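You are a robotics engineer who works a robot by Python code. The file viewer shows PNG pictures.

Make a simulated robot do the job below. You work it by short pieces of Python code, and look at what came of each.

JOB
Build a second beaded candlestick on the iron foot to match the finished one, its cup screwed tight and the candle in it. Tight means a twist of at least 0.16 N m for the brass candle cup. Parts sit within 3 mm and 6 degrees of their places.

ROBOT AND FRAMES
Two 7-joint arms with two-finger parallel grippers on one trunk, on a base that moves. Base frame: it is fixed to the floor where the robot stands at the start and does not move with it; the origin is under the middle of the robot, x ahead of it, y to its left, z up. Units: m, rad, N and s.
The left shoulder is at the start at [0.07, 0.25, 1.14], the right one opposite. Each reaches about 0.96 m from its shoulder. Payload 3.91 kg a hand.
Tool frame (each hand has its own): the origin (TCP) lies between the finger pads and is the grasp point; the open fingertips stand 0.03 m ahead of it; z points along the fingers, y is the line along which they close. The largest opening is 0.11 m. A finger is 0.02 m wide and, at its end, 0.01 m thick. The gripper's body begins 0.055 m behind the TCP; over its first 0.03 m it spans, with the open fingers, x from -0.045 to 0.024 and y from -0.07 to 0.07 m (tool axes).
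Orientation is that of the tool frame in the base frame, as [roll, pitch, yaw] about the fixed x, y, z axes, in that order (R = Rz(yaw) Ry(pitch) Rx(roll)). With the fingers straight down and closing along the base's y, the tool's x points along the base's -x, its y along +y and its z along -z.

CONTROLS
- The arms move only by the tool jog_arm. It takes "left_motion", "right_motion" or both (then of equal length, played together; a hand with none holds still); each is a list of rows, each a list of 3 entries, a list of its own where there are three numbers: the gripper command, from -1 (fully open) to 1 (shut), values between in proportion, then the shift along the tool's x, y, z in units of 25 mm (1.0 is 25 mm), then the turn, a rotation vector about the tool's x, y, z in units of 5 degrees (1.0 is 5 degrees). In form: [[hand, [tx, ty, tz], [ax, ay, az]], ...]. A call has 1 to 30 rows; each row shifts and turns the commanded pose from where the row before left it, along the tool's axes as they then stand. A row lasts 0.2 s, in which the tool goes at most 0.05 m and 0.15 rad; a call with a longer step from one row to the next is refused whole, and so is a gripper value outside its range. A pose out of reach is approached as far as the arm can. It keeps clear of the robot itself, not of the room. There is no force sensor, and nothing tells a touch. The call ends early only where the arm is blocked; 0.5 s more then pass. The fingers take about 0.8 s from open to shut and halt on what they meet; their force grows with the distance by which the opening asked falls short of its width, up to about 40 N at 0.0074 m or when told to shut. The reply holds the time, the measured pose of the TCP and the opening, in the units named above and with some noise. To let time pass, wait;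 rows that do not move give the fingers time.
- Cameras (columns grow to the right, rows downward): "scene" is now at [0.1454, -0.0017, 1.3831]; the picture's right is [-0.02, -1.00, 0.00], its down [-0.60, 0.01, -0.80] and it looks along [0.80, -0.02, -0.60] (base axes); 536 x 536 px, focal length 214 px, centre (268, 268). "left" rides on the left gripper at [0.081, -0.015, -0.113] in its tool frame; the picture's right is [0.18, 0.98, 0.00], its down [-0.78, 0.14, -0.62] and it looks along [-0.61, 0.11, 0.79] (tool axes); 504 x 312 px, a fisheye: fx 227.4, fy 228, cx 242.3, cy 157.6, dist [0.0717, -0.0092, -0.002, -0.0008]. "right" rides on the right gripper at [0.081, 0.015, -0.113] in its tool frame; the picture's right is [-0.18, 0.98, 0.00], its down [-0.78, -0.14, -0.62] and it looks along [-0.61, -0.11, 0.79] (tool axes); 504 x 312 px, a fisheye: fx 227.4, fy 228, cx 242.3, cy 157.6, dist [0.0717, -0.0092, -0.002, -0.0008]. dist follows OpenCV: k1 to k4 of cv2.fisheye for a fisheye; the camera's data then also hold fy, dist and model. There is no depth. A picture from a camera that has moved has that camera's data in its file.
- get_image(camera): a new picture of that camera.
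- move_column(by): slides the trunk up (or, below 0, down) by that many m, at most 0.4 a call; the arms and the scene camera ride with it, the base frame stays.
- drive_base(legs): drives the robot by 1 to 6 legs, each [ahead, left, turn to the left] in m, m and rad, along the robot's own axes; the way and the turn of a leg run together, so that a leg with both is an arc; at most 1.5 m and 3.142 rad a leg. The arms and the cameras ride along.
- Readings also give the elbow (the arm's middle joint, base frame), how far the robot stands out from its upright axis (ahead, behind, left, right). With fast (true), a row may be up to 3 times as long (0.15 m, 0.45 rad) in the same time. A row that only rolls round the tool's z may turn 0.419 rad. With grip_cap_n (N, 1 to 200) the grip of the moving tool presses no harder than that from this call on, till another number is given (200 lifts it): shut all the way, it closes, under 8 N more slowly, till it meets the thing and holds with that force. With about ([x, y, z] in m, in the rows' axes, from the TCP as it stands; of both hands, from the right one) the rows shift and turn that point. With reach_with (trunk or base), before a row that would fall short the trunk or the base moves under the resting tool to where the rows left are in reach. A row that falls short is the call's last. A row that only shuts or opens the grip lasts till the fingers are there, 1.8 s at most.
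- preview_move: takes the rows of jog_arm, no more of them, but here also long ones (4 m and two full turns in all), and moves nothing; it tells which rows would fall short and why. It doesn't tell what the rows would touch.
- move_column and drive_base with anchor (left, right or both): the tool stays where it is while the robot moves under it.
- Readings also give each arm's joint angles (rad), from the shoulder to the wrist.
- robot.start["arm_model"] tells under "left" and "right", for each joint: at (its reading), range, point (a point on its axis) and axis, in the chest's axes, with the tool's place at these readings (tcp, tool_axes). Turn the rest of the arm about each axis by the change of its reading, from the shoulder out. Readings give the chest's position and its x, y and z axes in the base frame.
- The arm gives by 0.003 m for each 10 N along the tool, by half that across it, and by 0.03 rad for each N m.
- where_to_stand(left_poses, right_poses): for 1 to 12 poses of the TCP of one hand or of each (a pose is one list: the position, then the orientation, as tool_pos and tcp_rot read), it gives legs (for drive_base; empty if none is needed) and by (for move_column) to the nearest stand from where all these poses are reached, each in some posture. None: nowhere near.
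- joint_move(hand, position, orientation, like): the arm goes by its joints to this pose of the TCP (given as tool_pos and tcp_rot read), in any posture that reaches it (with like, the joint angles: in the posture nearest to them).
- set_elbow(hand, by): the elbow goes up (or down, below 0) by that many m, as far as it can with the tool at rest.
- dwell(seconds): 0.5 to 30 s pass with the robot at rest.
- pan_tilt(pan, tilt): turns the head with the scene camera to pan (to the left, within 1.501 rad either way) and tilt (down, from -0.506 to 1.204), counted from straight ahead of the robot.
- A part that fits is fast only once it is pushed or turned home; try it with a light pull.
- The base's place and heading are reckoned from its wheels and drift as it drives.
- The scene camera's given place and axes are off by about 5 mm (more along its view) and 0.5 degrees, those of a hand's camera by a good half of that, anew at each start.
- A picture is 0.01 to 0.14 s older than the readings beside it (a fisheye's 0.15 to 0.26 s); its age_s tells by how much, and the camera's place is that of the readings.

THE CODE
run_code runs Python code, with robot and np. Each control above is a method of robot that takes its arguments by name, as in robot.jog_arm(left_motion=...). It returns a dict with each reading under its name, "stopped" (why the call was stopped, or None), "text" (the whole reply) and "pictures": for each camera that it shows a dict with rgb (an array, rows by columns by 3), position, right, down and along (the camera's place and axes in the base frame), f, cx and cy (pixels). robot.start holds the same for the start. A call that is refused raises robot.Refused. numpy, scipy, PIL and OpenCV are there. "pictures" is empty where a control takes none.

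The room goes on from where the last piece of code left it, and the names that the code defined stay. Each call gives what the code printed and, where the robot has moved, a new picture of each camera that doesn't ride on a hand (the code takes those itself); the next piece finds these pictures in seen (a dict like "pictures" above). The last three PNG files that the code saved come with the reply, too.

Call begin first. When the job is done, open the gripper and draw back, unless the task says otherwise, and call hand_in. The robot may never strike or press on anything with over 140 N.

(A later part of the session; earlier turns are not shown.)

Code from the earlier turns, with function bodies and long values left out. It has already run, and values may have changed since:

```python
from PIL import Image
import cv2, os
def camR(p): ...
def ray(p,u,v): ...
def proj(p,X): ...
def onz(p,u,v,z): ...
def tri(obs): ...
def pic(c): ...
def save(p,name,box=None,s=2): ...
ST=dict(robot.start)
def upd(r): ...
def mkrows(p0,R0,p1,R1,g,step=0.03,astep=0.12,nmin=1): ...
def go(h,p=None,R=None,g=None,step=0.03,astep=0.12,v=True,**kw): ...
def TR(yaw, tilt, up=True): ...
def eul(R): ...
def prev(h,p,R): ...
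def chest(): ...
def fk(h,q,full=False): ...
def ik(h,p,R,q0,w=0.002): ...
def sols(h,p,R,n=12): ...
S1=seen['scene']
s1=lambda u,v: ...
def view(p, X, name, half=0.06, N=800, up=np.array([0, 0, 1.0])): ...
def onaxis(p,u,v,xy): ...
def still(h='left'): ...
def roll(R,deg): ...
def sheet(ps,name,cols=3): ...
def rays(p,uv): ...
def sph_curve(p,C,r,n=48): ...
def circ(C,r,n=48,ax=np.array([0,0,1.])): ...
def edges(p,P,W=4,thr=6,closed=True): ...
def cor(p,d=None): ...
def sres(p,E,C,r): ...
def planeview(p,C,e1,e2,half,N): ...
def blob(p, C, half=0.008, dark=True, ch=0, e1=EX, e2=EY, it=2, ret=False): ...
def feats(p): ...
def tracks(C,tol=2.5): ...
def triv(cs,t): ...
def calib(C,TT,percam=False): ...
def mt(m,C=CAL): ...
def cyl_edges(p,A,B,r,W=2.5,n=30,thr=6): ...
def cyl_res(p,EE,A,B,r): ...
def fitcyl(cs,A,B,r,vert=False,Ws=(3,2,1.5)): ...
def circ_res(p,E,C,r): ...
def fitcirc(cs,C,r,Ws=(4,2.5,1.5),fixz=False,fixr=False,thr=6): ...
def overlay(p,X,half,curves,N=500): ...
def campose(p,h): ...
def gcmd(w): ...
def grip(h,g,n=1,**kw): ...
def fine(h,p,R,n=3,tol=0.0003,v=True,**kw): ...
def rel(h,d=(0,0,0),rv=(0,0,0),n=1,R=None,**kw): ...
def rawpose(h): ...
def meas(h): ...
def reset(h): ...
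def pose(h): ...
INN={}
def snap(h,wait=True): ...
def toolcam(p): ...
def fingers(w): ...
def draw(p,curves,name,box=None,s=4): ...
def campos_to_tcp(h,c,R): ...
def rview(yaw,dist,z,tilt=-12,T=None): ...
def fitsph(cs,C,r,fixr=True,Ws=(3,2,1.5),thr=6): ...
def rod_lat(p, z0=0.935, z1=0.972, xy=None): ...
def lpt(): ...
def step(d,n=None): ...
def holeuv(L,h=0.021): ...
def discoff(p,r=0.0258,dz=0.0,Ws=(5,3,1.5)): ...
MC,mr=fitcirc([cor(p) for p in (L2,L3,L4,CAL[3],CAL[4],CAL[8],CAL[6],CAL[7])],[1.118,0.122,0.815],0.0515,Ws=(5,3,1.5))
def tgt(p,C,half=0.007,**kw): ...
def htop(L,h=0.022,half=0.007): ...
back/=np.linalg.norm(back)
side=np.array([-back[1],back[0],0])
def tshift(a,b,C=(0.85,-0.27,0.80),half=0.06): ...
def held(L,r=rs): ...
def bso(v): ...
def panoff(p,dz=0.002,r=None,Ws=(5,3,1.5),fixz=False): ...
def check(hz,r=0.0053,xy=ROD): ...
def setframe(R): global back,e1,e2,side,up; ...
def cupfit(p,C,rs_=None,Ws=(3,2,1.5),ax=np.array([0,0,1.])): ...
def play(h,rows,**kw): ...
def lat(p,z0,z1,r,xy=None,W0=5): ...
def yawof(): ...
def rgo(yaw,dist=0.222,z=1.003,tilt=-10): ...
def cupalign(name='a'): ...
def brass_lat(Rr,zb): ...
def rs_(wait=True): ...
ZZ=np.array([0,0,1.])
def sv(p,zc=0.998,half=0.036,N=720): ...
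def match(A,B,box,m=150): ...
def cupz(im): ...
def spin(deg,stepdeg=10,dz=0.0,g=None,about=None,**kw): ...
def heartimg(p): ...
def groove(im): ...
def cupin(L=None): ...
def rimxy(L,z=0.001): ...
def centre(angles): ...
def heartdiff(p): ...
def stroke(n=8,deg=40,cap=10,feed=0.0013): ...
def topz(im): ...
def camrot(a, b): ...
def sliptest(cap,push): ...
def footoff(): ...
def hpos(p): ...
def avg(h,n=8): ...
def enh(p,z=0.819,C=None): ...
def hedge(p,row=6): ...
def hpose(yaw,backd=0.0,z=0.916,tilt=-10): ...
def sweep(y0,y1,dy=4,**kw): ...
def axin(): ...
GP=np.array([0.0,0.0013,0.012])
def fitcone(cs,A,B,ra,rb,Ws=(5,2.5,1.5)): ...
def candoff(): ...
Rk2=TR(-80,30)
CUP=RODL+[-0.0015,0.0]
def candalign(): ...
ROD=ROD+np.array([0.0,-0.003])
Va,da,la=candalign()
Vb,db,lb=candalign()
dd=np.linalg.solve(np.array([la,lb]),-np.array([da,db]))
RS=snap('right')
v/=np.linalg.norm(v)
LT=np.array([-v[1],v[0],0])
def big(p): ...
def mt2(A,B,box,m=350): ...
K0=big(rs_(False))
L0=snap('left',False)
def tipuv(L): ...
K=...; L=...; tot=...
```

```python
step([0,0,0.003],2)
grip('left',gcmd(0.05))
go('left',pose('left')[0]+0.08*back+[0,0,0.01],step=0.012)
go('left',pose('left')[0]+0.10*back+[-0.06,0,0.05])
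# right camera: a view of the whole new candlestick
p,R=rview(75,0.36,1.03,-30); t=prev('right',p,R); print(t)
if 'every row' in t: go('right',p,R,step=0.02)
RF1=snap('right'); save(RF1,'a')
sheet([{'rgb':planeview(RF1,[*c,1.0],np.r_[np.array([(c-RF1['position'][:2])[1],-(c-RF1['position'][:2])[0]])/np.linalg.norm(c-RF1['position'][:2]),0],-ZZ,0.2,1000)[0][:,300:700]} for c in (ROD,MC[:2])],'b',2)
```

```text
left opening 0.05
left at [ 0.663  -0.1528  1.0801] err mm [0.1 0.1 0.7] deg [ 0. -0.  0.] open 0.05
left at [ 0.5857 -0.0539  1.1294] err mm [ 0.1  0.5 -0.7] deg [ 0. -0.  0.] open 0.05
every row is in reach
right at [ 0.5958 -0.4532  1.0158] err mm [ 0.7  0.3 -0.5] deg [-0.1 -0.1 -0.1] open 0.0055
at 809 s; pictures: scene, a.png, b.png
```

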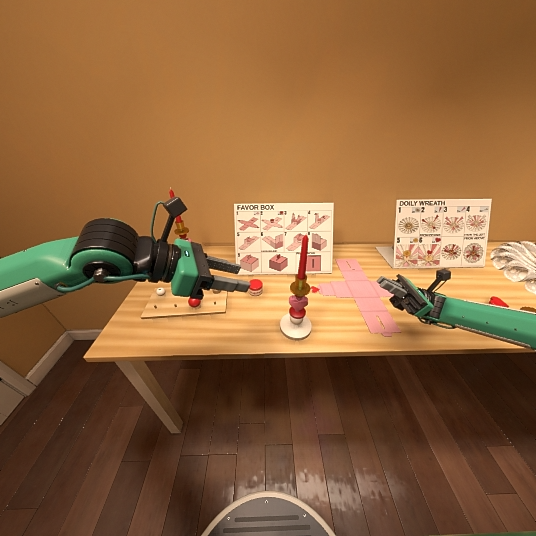

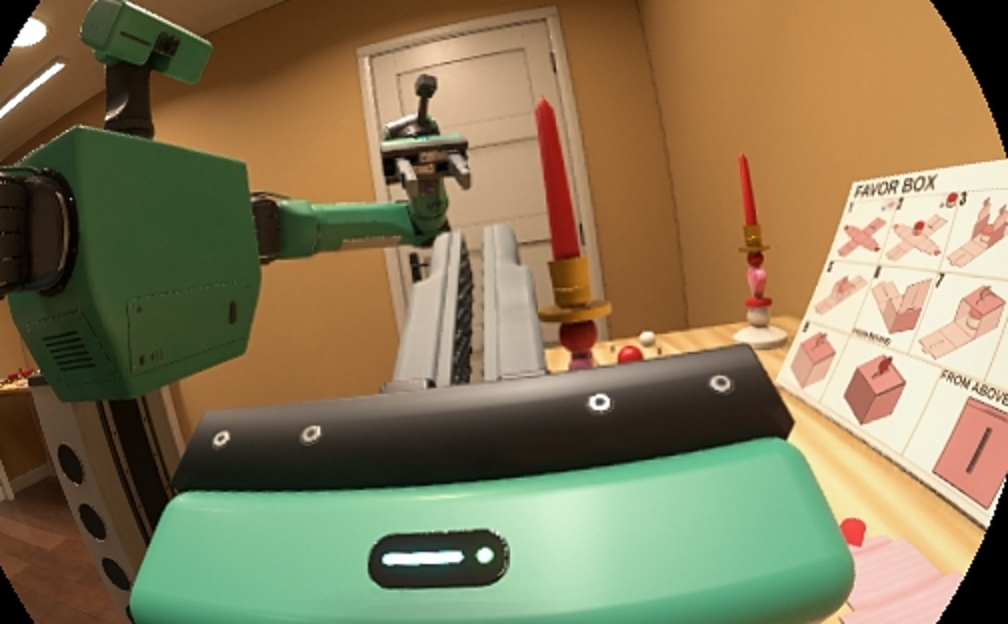

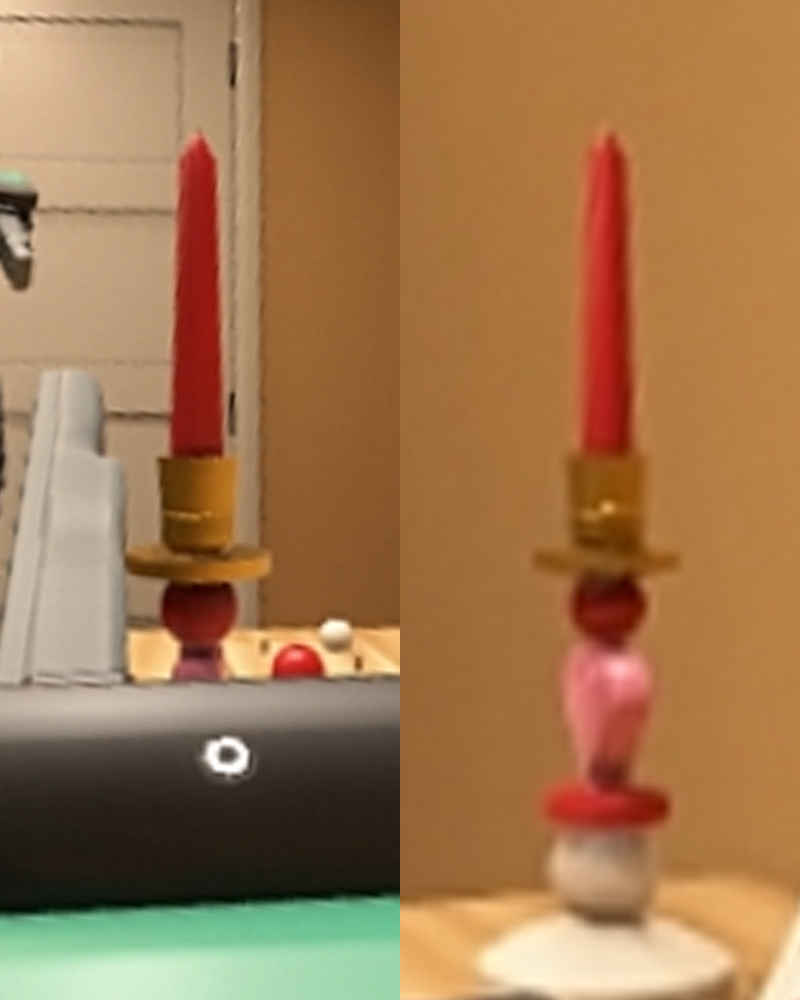

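```python
rgo(92,0.26,1.05,-22)
CP=np.r_[CUP+[-0.002,-0.002],1.07]
go('left',CP+0.07*back-Rk2@GP,Rk2,step=0.02)
VS=[snap('left')]
go('left',CP+0.04*back+0.02*side-Rk2@GP,Rk2,v=False); VS.append(snap('left'))
go('left',CP+0.04*back-0.01*side-Rk2@GP,Rk2,v=False); VS.append(snap('left'))
x,pts=fitcone(VS,[*CP[:2],1.03],[*CP[:2],1.12],0.0105,0.0078,Ws=(7,3,1.5))
sheet([draw(c,pts(c,x),None,(150,0,350,200),3) for c in VS],'a',3)
```

```text
left at [ 0.6649 -0.1659  1.0741] err mm [ 0.6 -0.9 -1.9] deg [ 0.   0.1 -0.1] open 0.05
[ 0.678  -0.2437] [ 0.6778 -0.2439] [20.8137 15.6869]
at 817 s; pictures: scene, a.png
```

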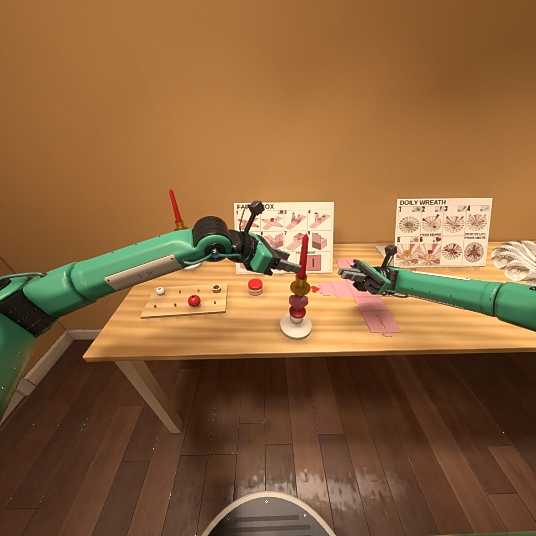

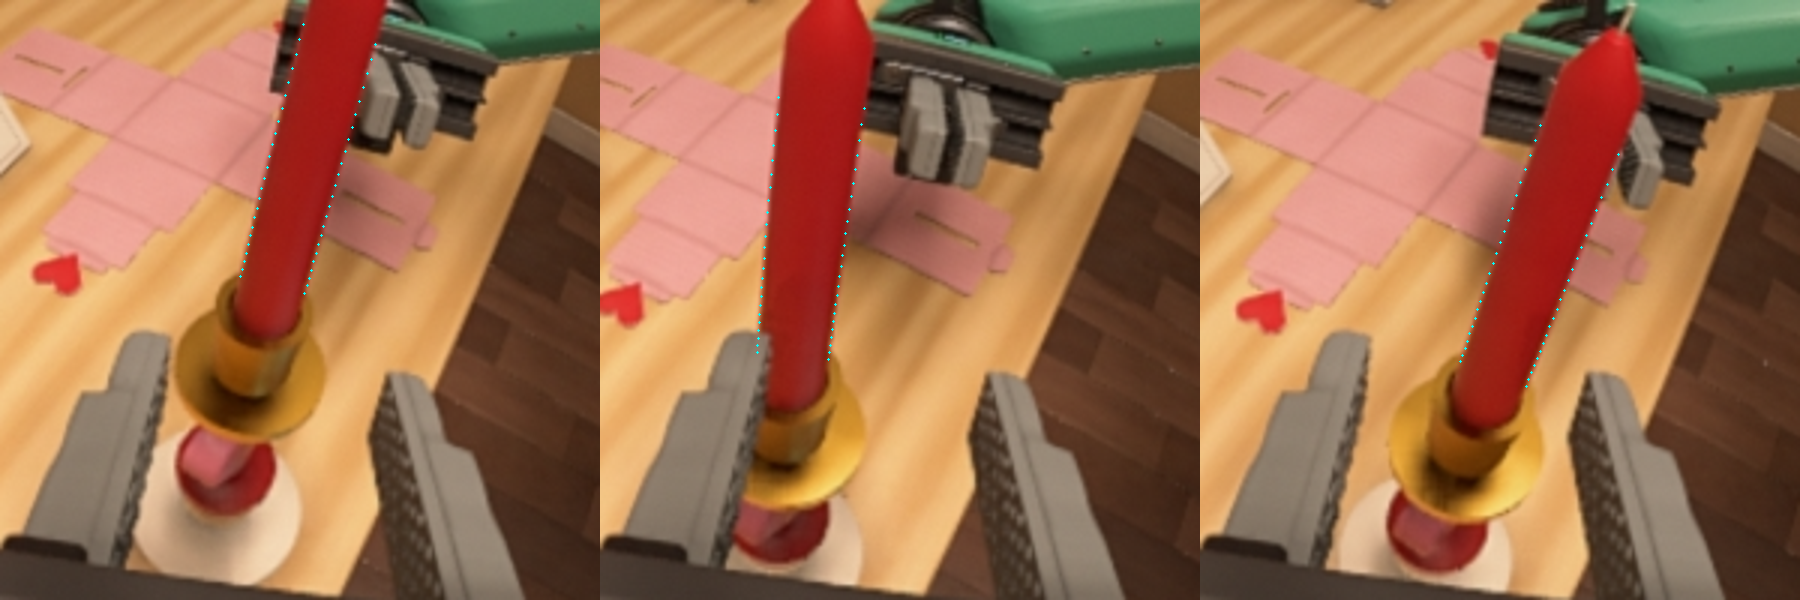

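```python
CP=np.array([0.6779,-0.2438,1.062])
go('left',CP-Rk2@GP,Rk2,step=0.008,g=gcmd(0.04))
L,l,lt,dia=candoff(); print(l,dia)
if abs(l)>0.5:
    step(side*l/1000/(lt@side[:2]),1); L,l,lt,dia=candoff(); print(l,dia)
RS=snap('right'); v=ROD-RS['position'][:2]; v/=np.linalg.norm(v); LT=np.array([-v[1],v[0],0])
def big(p): return planeview(p,[*ROD,1.075],-LT,-ZZ,0.09,1800)[0]
def mt3(A,B,box,m=80):
    x0,y0,x1,y1=box; T_=A[y0:y1,x0:x1]; X0,Y0=max(0,x0-30),max(0,y0-m); S=B[Y0:y1+m,X0:x1+30]
    r=cv2.matchTemplate(S,T_,cv2.TM_CCOEFF_NORMED); _,mx,_,(u,v)=cv2.minMaxLoc(r)
    return round((u+X0-x0)*0.1,1),round((v+Y0-y0)*0.1,1),round(mx,2)
K0=big(rs_(False)); Image.fromarray(cv2.resize(K0,(900,900))).save('a.png')
```

```text
left at [ 0.677  -0.2333  1.0684] err mm [-0.3  0.1  0.4] deg [ 0.  -0.1 -0. ] open 0.0398
0.67 16.95
0.62 16.92
at 821 s; pictures: scene, a.png
```

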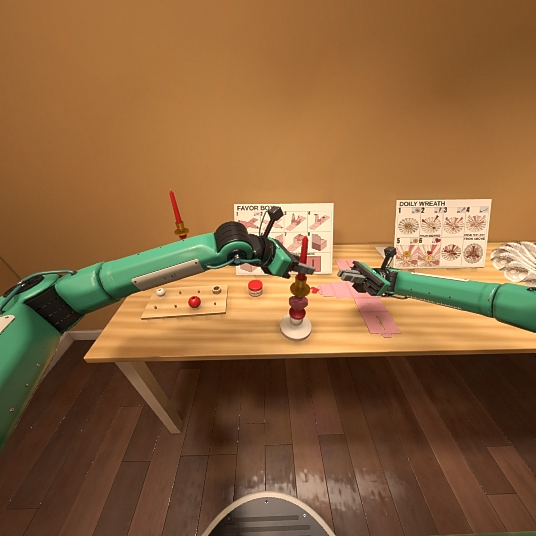

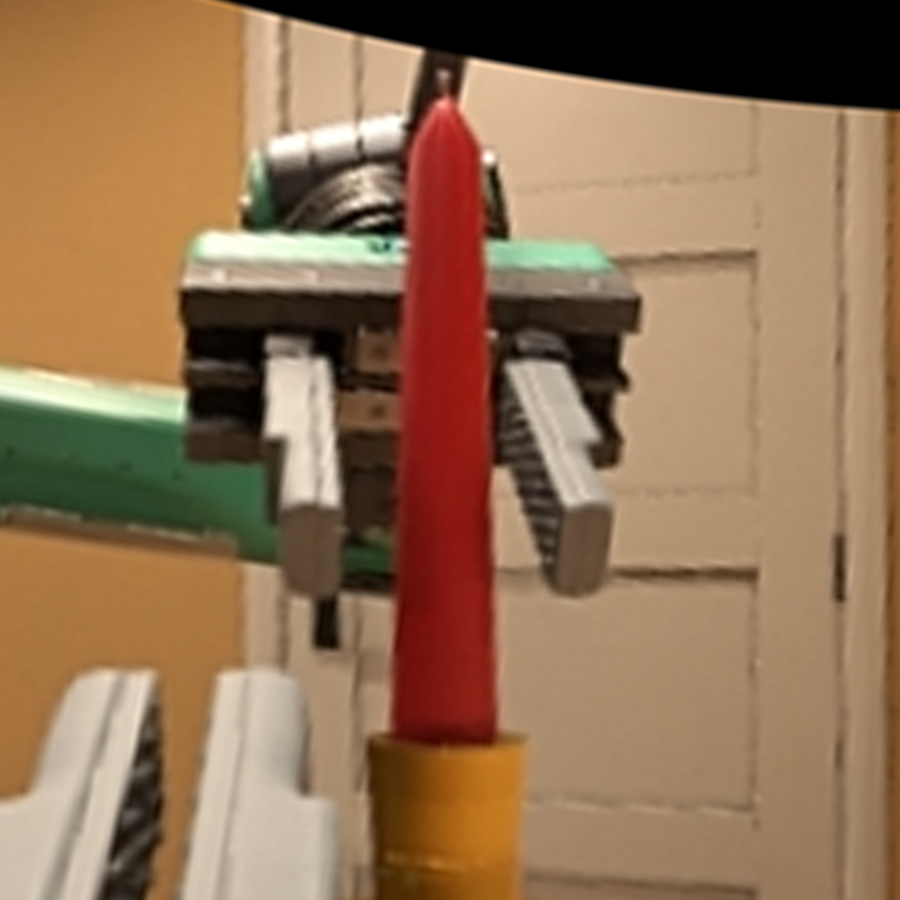

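```python
def ctop(K):
    red=(K[...,0].astype(float)/(K[...,1]+10.)); m=(red[150:330,780:1000]>2.2); w=m.sum(1); i=np.where(w>=70)[0][0]; return 150+i
def rep(tag):
    K=big(rs_()); print(tag,'candle top px',ctop(K),'hand',mt3(K0,K,(1000,460,1300,680)),'cup',mt3(K0,K,(720,1440,1080,1600),30),ST['left_opening']); return K
step([0.0005,0,0],1)
rep('start')
grip('left',1,grip_cap_n=20); rep('gripped')
step([0,0,-0.003],3); rep('push 3')
step([0,0,-0.003],3); rep('push 6')
step([0,0,0.006],4); rep('back')
step([0,0,0.002],2); K=rep('pull 2')
```

```text
start candle top px 250 hand (1.0, 0.0, 1.0) cup (0.0, 0.0, 1.0) 0.0398
left opening 0.0185
gripped candle top px 241 hand (1.0, -0.3, 0.98) cup (0.0, 0.0, 0.99) 0.0185
push 3 candle top px 248 hand (1.0, 0.1, 0.98) cup (0.3, -0.1, 0.99) 0.0185
  RESET left (array([-0.9,  0.4,  4.3]), array([-0.24, -0.27, -0.09]))
push 6 candle top px 246 hand (0.9, 0.3, 0.98) cup (0.5, 0.1, 0.99) 0.0185
  RESET left (array([ 1.5, -0.3, -5.3]), array([0.35, 0.27, 0.03]))
back candle top px 244 hand (1.1, 0.0, 0.98) cup (0.1, 0.1, 0.99) 0.0185
pull 2 candle top px 233 hand (0.9, -1.8, 0.97) cup (0.0, 0.0, 0.99) 0.0185
at 829 s; pictures: scene
```

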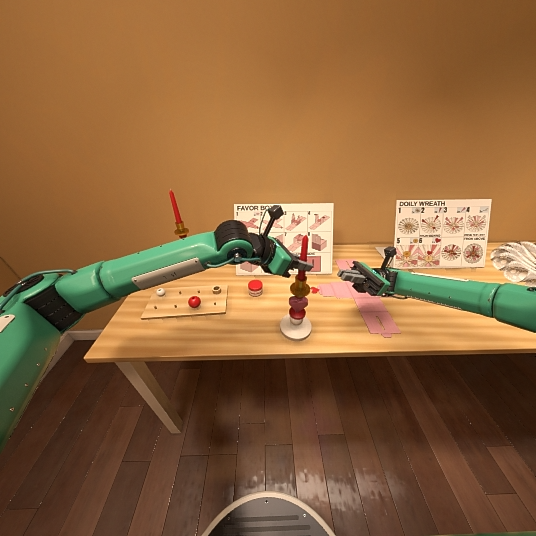

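```python
step([0,0,-0.005],4); rep('seated')
step([0,0,0.002],2); rep('eased')
grip('left',gcmd(0.05)); rep('released')
go('left',pose('left')[0]+0.08*back+[0,0,0.01],step=0.012)
go('left',pose('left')[0]+0.10*back+[-0.06,0,0.05],g=-1); K=rep('clear')
def vplane(p,c,zc=0.99,half=0.2,N=1000):
    a=np.array(c)-p['position'][:2]; a/=np.linalg.norm(a); return {'rgb':planeview(p,[*c,zc],np.r_[a[1],-a[0],0],-ZZ,half,N)[0][:,330:670]}
# final side views with the right camera
p,R=rview(75,0.34,1.06,-14); go('right',p,R,g=-1,step=0.02); RF1=snap('right')
p,R=rview(48,0.33,1.06,-14); t=prev('right',p,R); print(t)
if 'every row' in t: go('right',p,R,step=0.02)
RF2=snap('right')
# left camera on the model, from a like distance
p=np.array([0.88,0.2,1.02]); R=TR(-19,-14); t=prev('left',p,R); print(t)
sheet([RF1,RF2],'a',2)
sheet([vplane(RF1,ROD),vplane(RF2,ROD),vplane(RF2,MC[:2])],'b',3)
```

```text
seated candle top px 254 hand (1.0, 0.1, 0.98) cup (0.3, 0.0, 0.99) 0.0185
eased candle top px 244 hand (1.1, 0.0, 0.98) cup (0.2, 0.1, 0.99) 0.0185
left opening 0.0497
released candle top px 251 hand (1.3, 0.6, 0.99) cup (0.0, 0.0, 1.0) 0.0497
left at [ 0.6638 -0.1544  1.0786] err mm [-0.4  0.3 -0.6] deg [ 0.  0. -0.] open 0.0497
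left at [ 0.587  -0.0572  1.1296] err mm [ 0.6 -1.3  1. ] deg [ 0.1 -0.1  0.2] open 0.1101
clear candle top px 250 hand (-1.1, -8.0, 0.55) cup (0.0, 0.5, 0.97) 0.1101
right at [ 0.5991 -0.4432  1.0098] err mm [ 0.2 -0.1  0.7] deg [-0.  -0.1 -0.2] open 0.11
every row is in reach
right at [ 0.5233 -0.3765  1.0083] err mm [-0.5  0.1 -0.8] deg [-0.1  0.2  0.3] open 0.11
every row is in reach
at 841 s; pictures: scene, a.png, b.png
```

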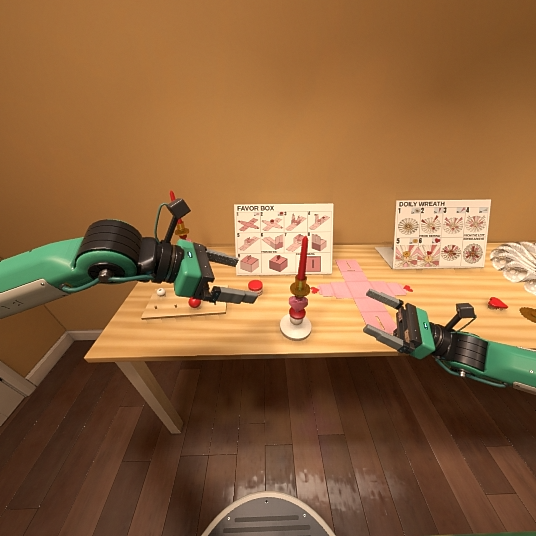

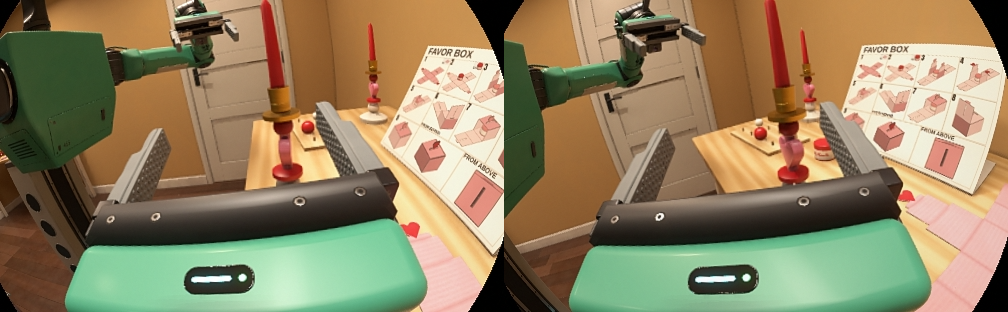

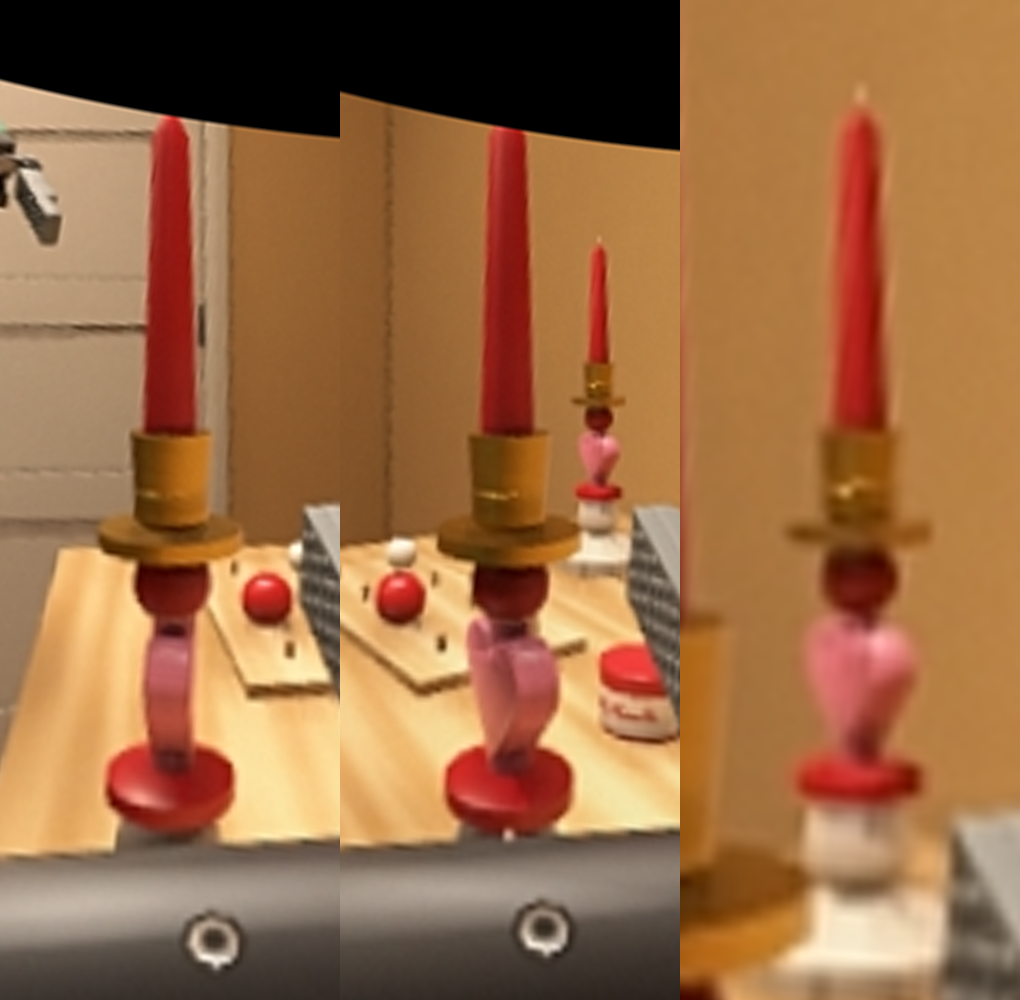

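```python
p,R=np.array([0.58,0.2,1.12]),TR(-45,30); t=prev('left',p,R); print(t)
if 'every row' in t: go('left',p,R)
p,R=np.array([0.52,-0.46,1.05]),TR(45,5); t=prev('right',p,R); print(t)
if 'every row' in t: go('right',p,R)
upd(robot.dwell(seconds=3))
SF=pic('scene'); print(ST['left_opening'],ST['right_opening'])
sheet([draw(S1,[],None,(120,170,360,350),4),draw(SF,[],None,(120,170,360,350),4)],'a',2)
Rr=snap('right',False); save(Rr,'b')
```

```text
left hand would fall short: row 2, 3 (row 2: joint 4 at its end (1 is at the shoulder); short by 0.022 m and 0.052 rad; the last pose is in reach with the trunk moved by -0.05 m; with reach_with the robot looks for a place from which the rows are in reach)
every row is in reach
right at [ 0.5204 -0.4608  1.0497] err mm [ 0.4 -0.8 -0.3] deg [-0.1 -0.  -0.1] open 0.11
0.1101 0.11
at 846 s; pictures: scene, a.png, b.png
```

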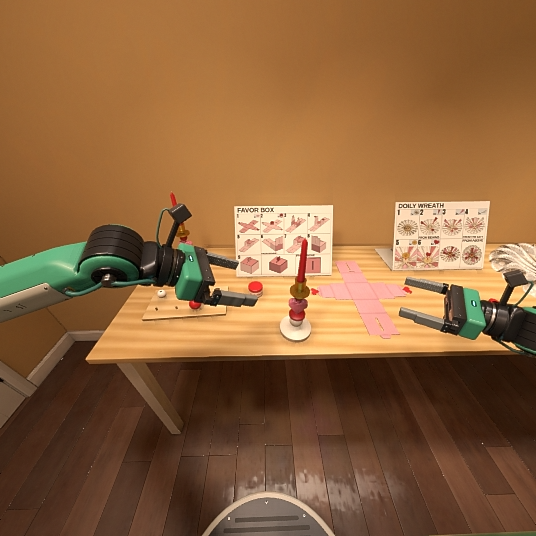

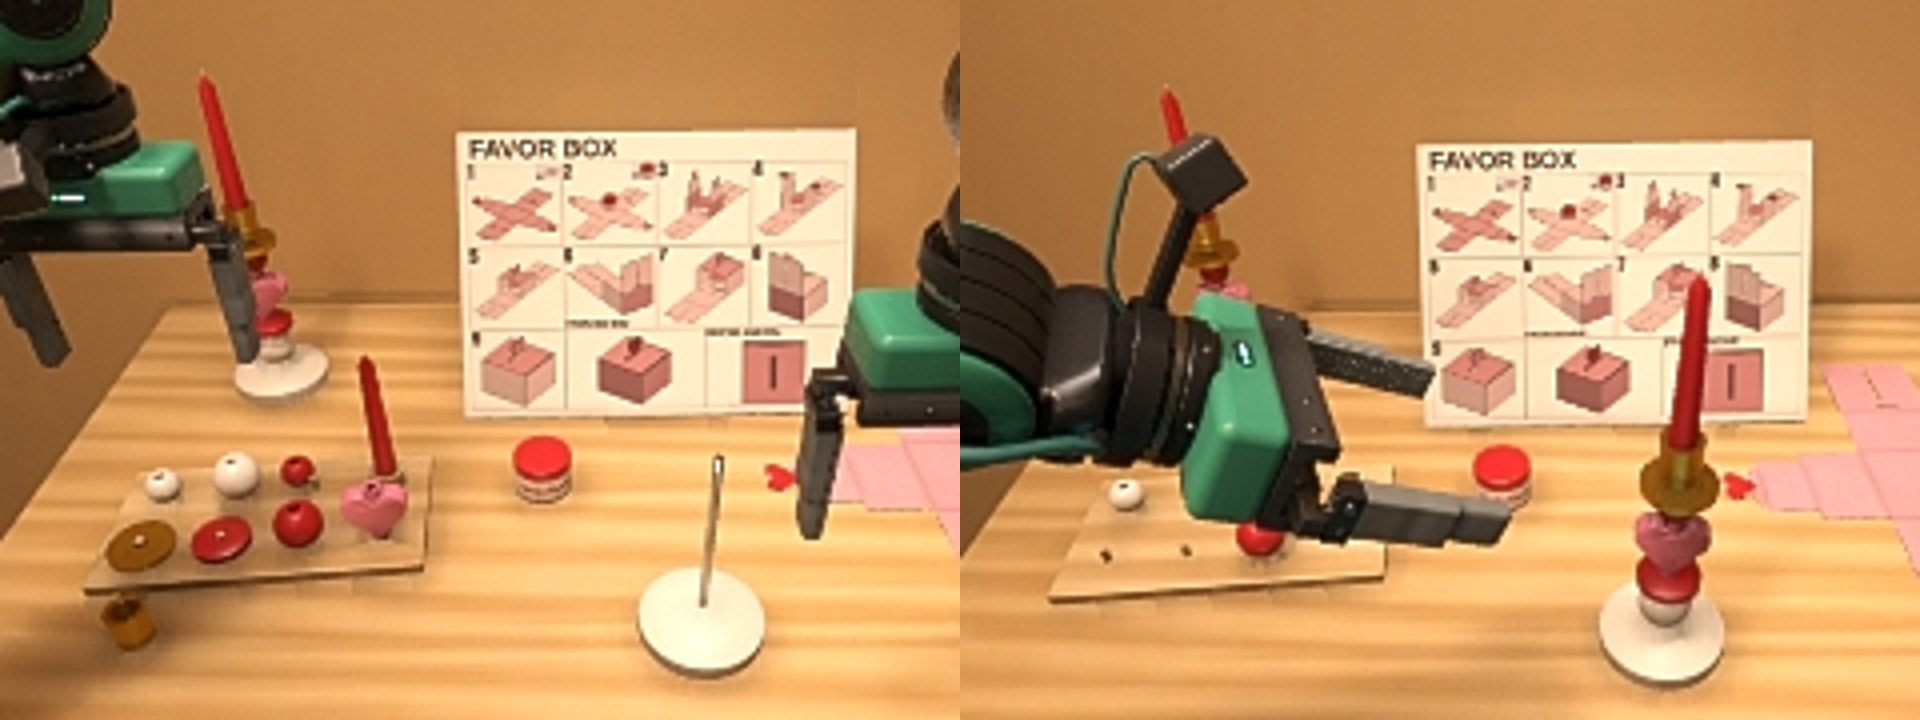

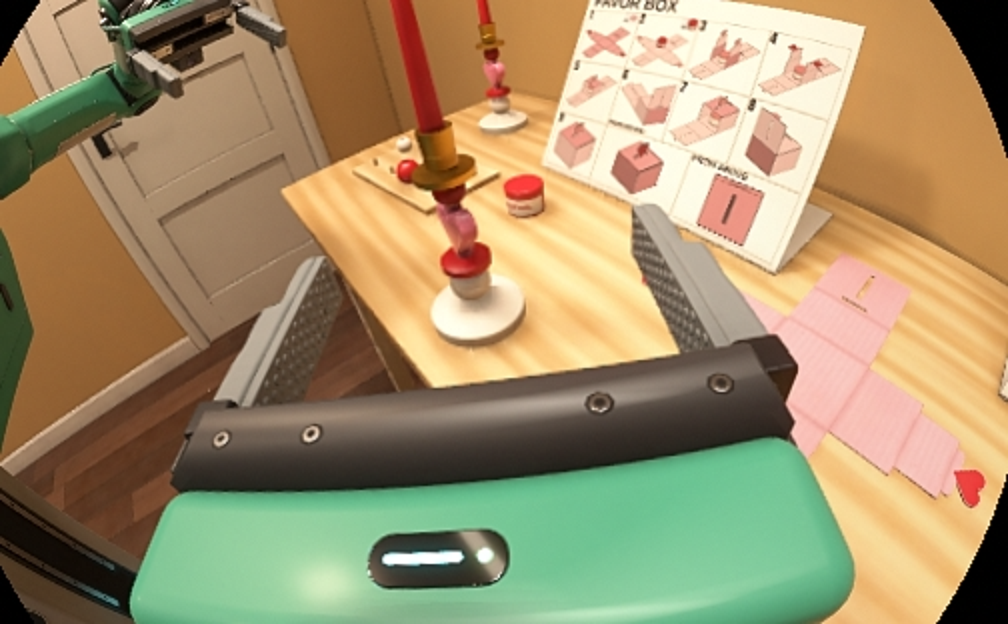

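Request:
hand_in()

```text
Handed in.
```

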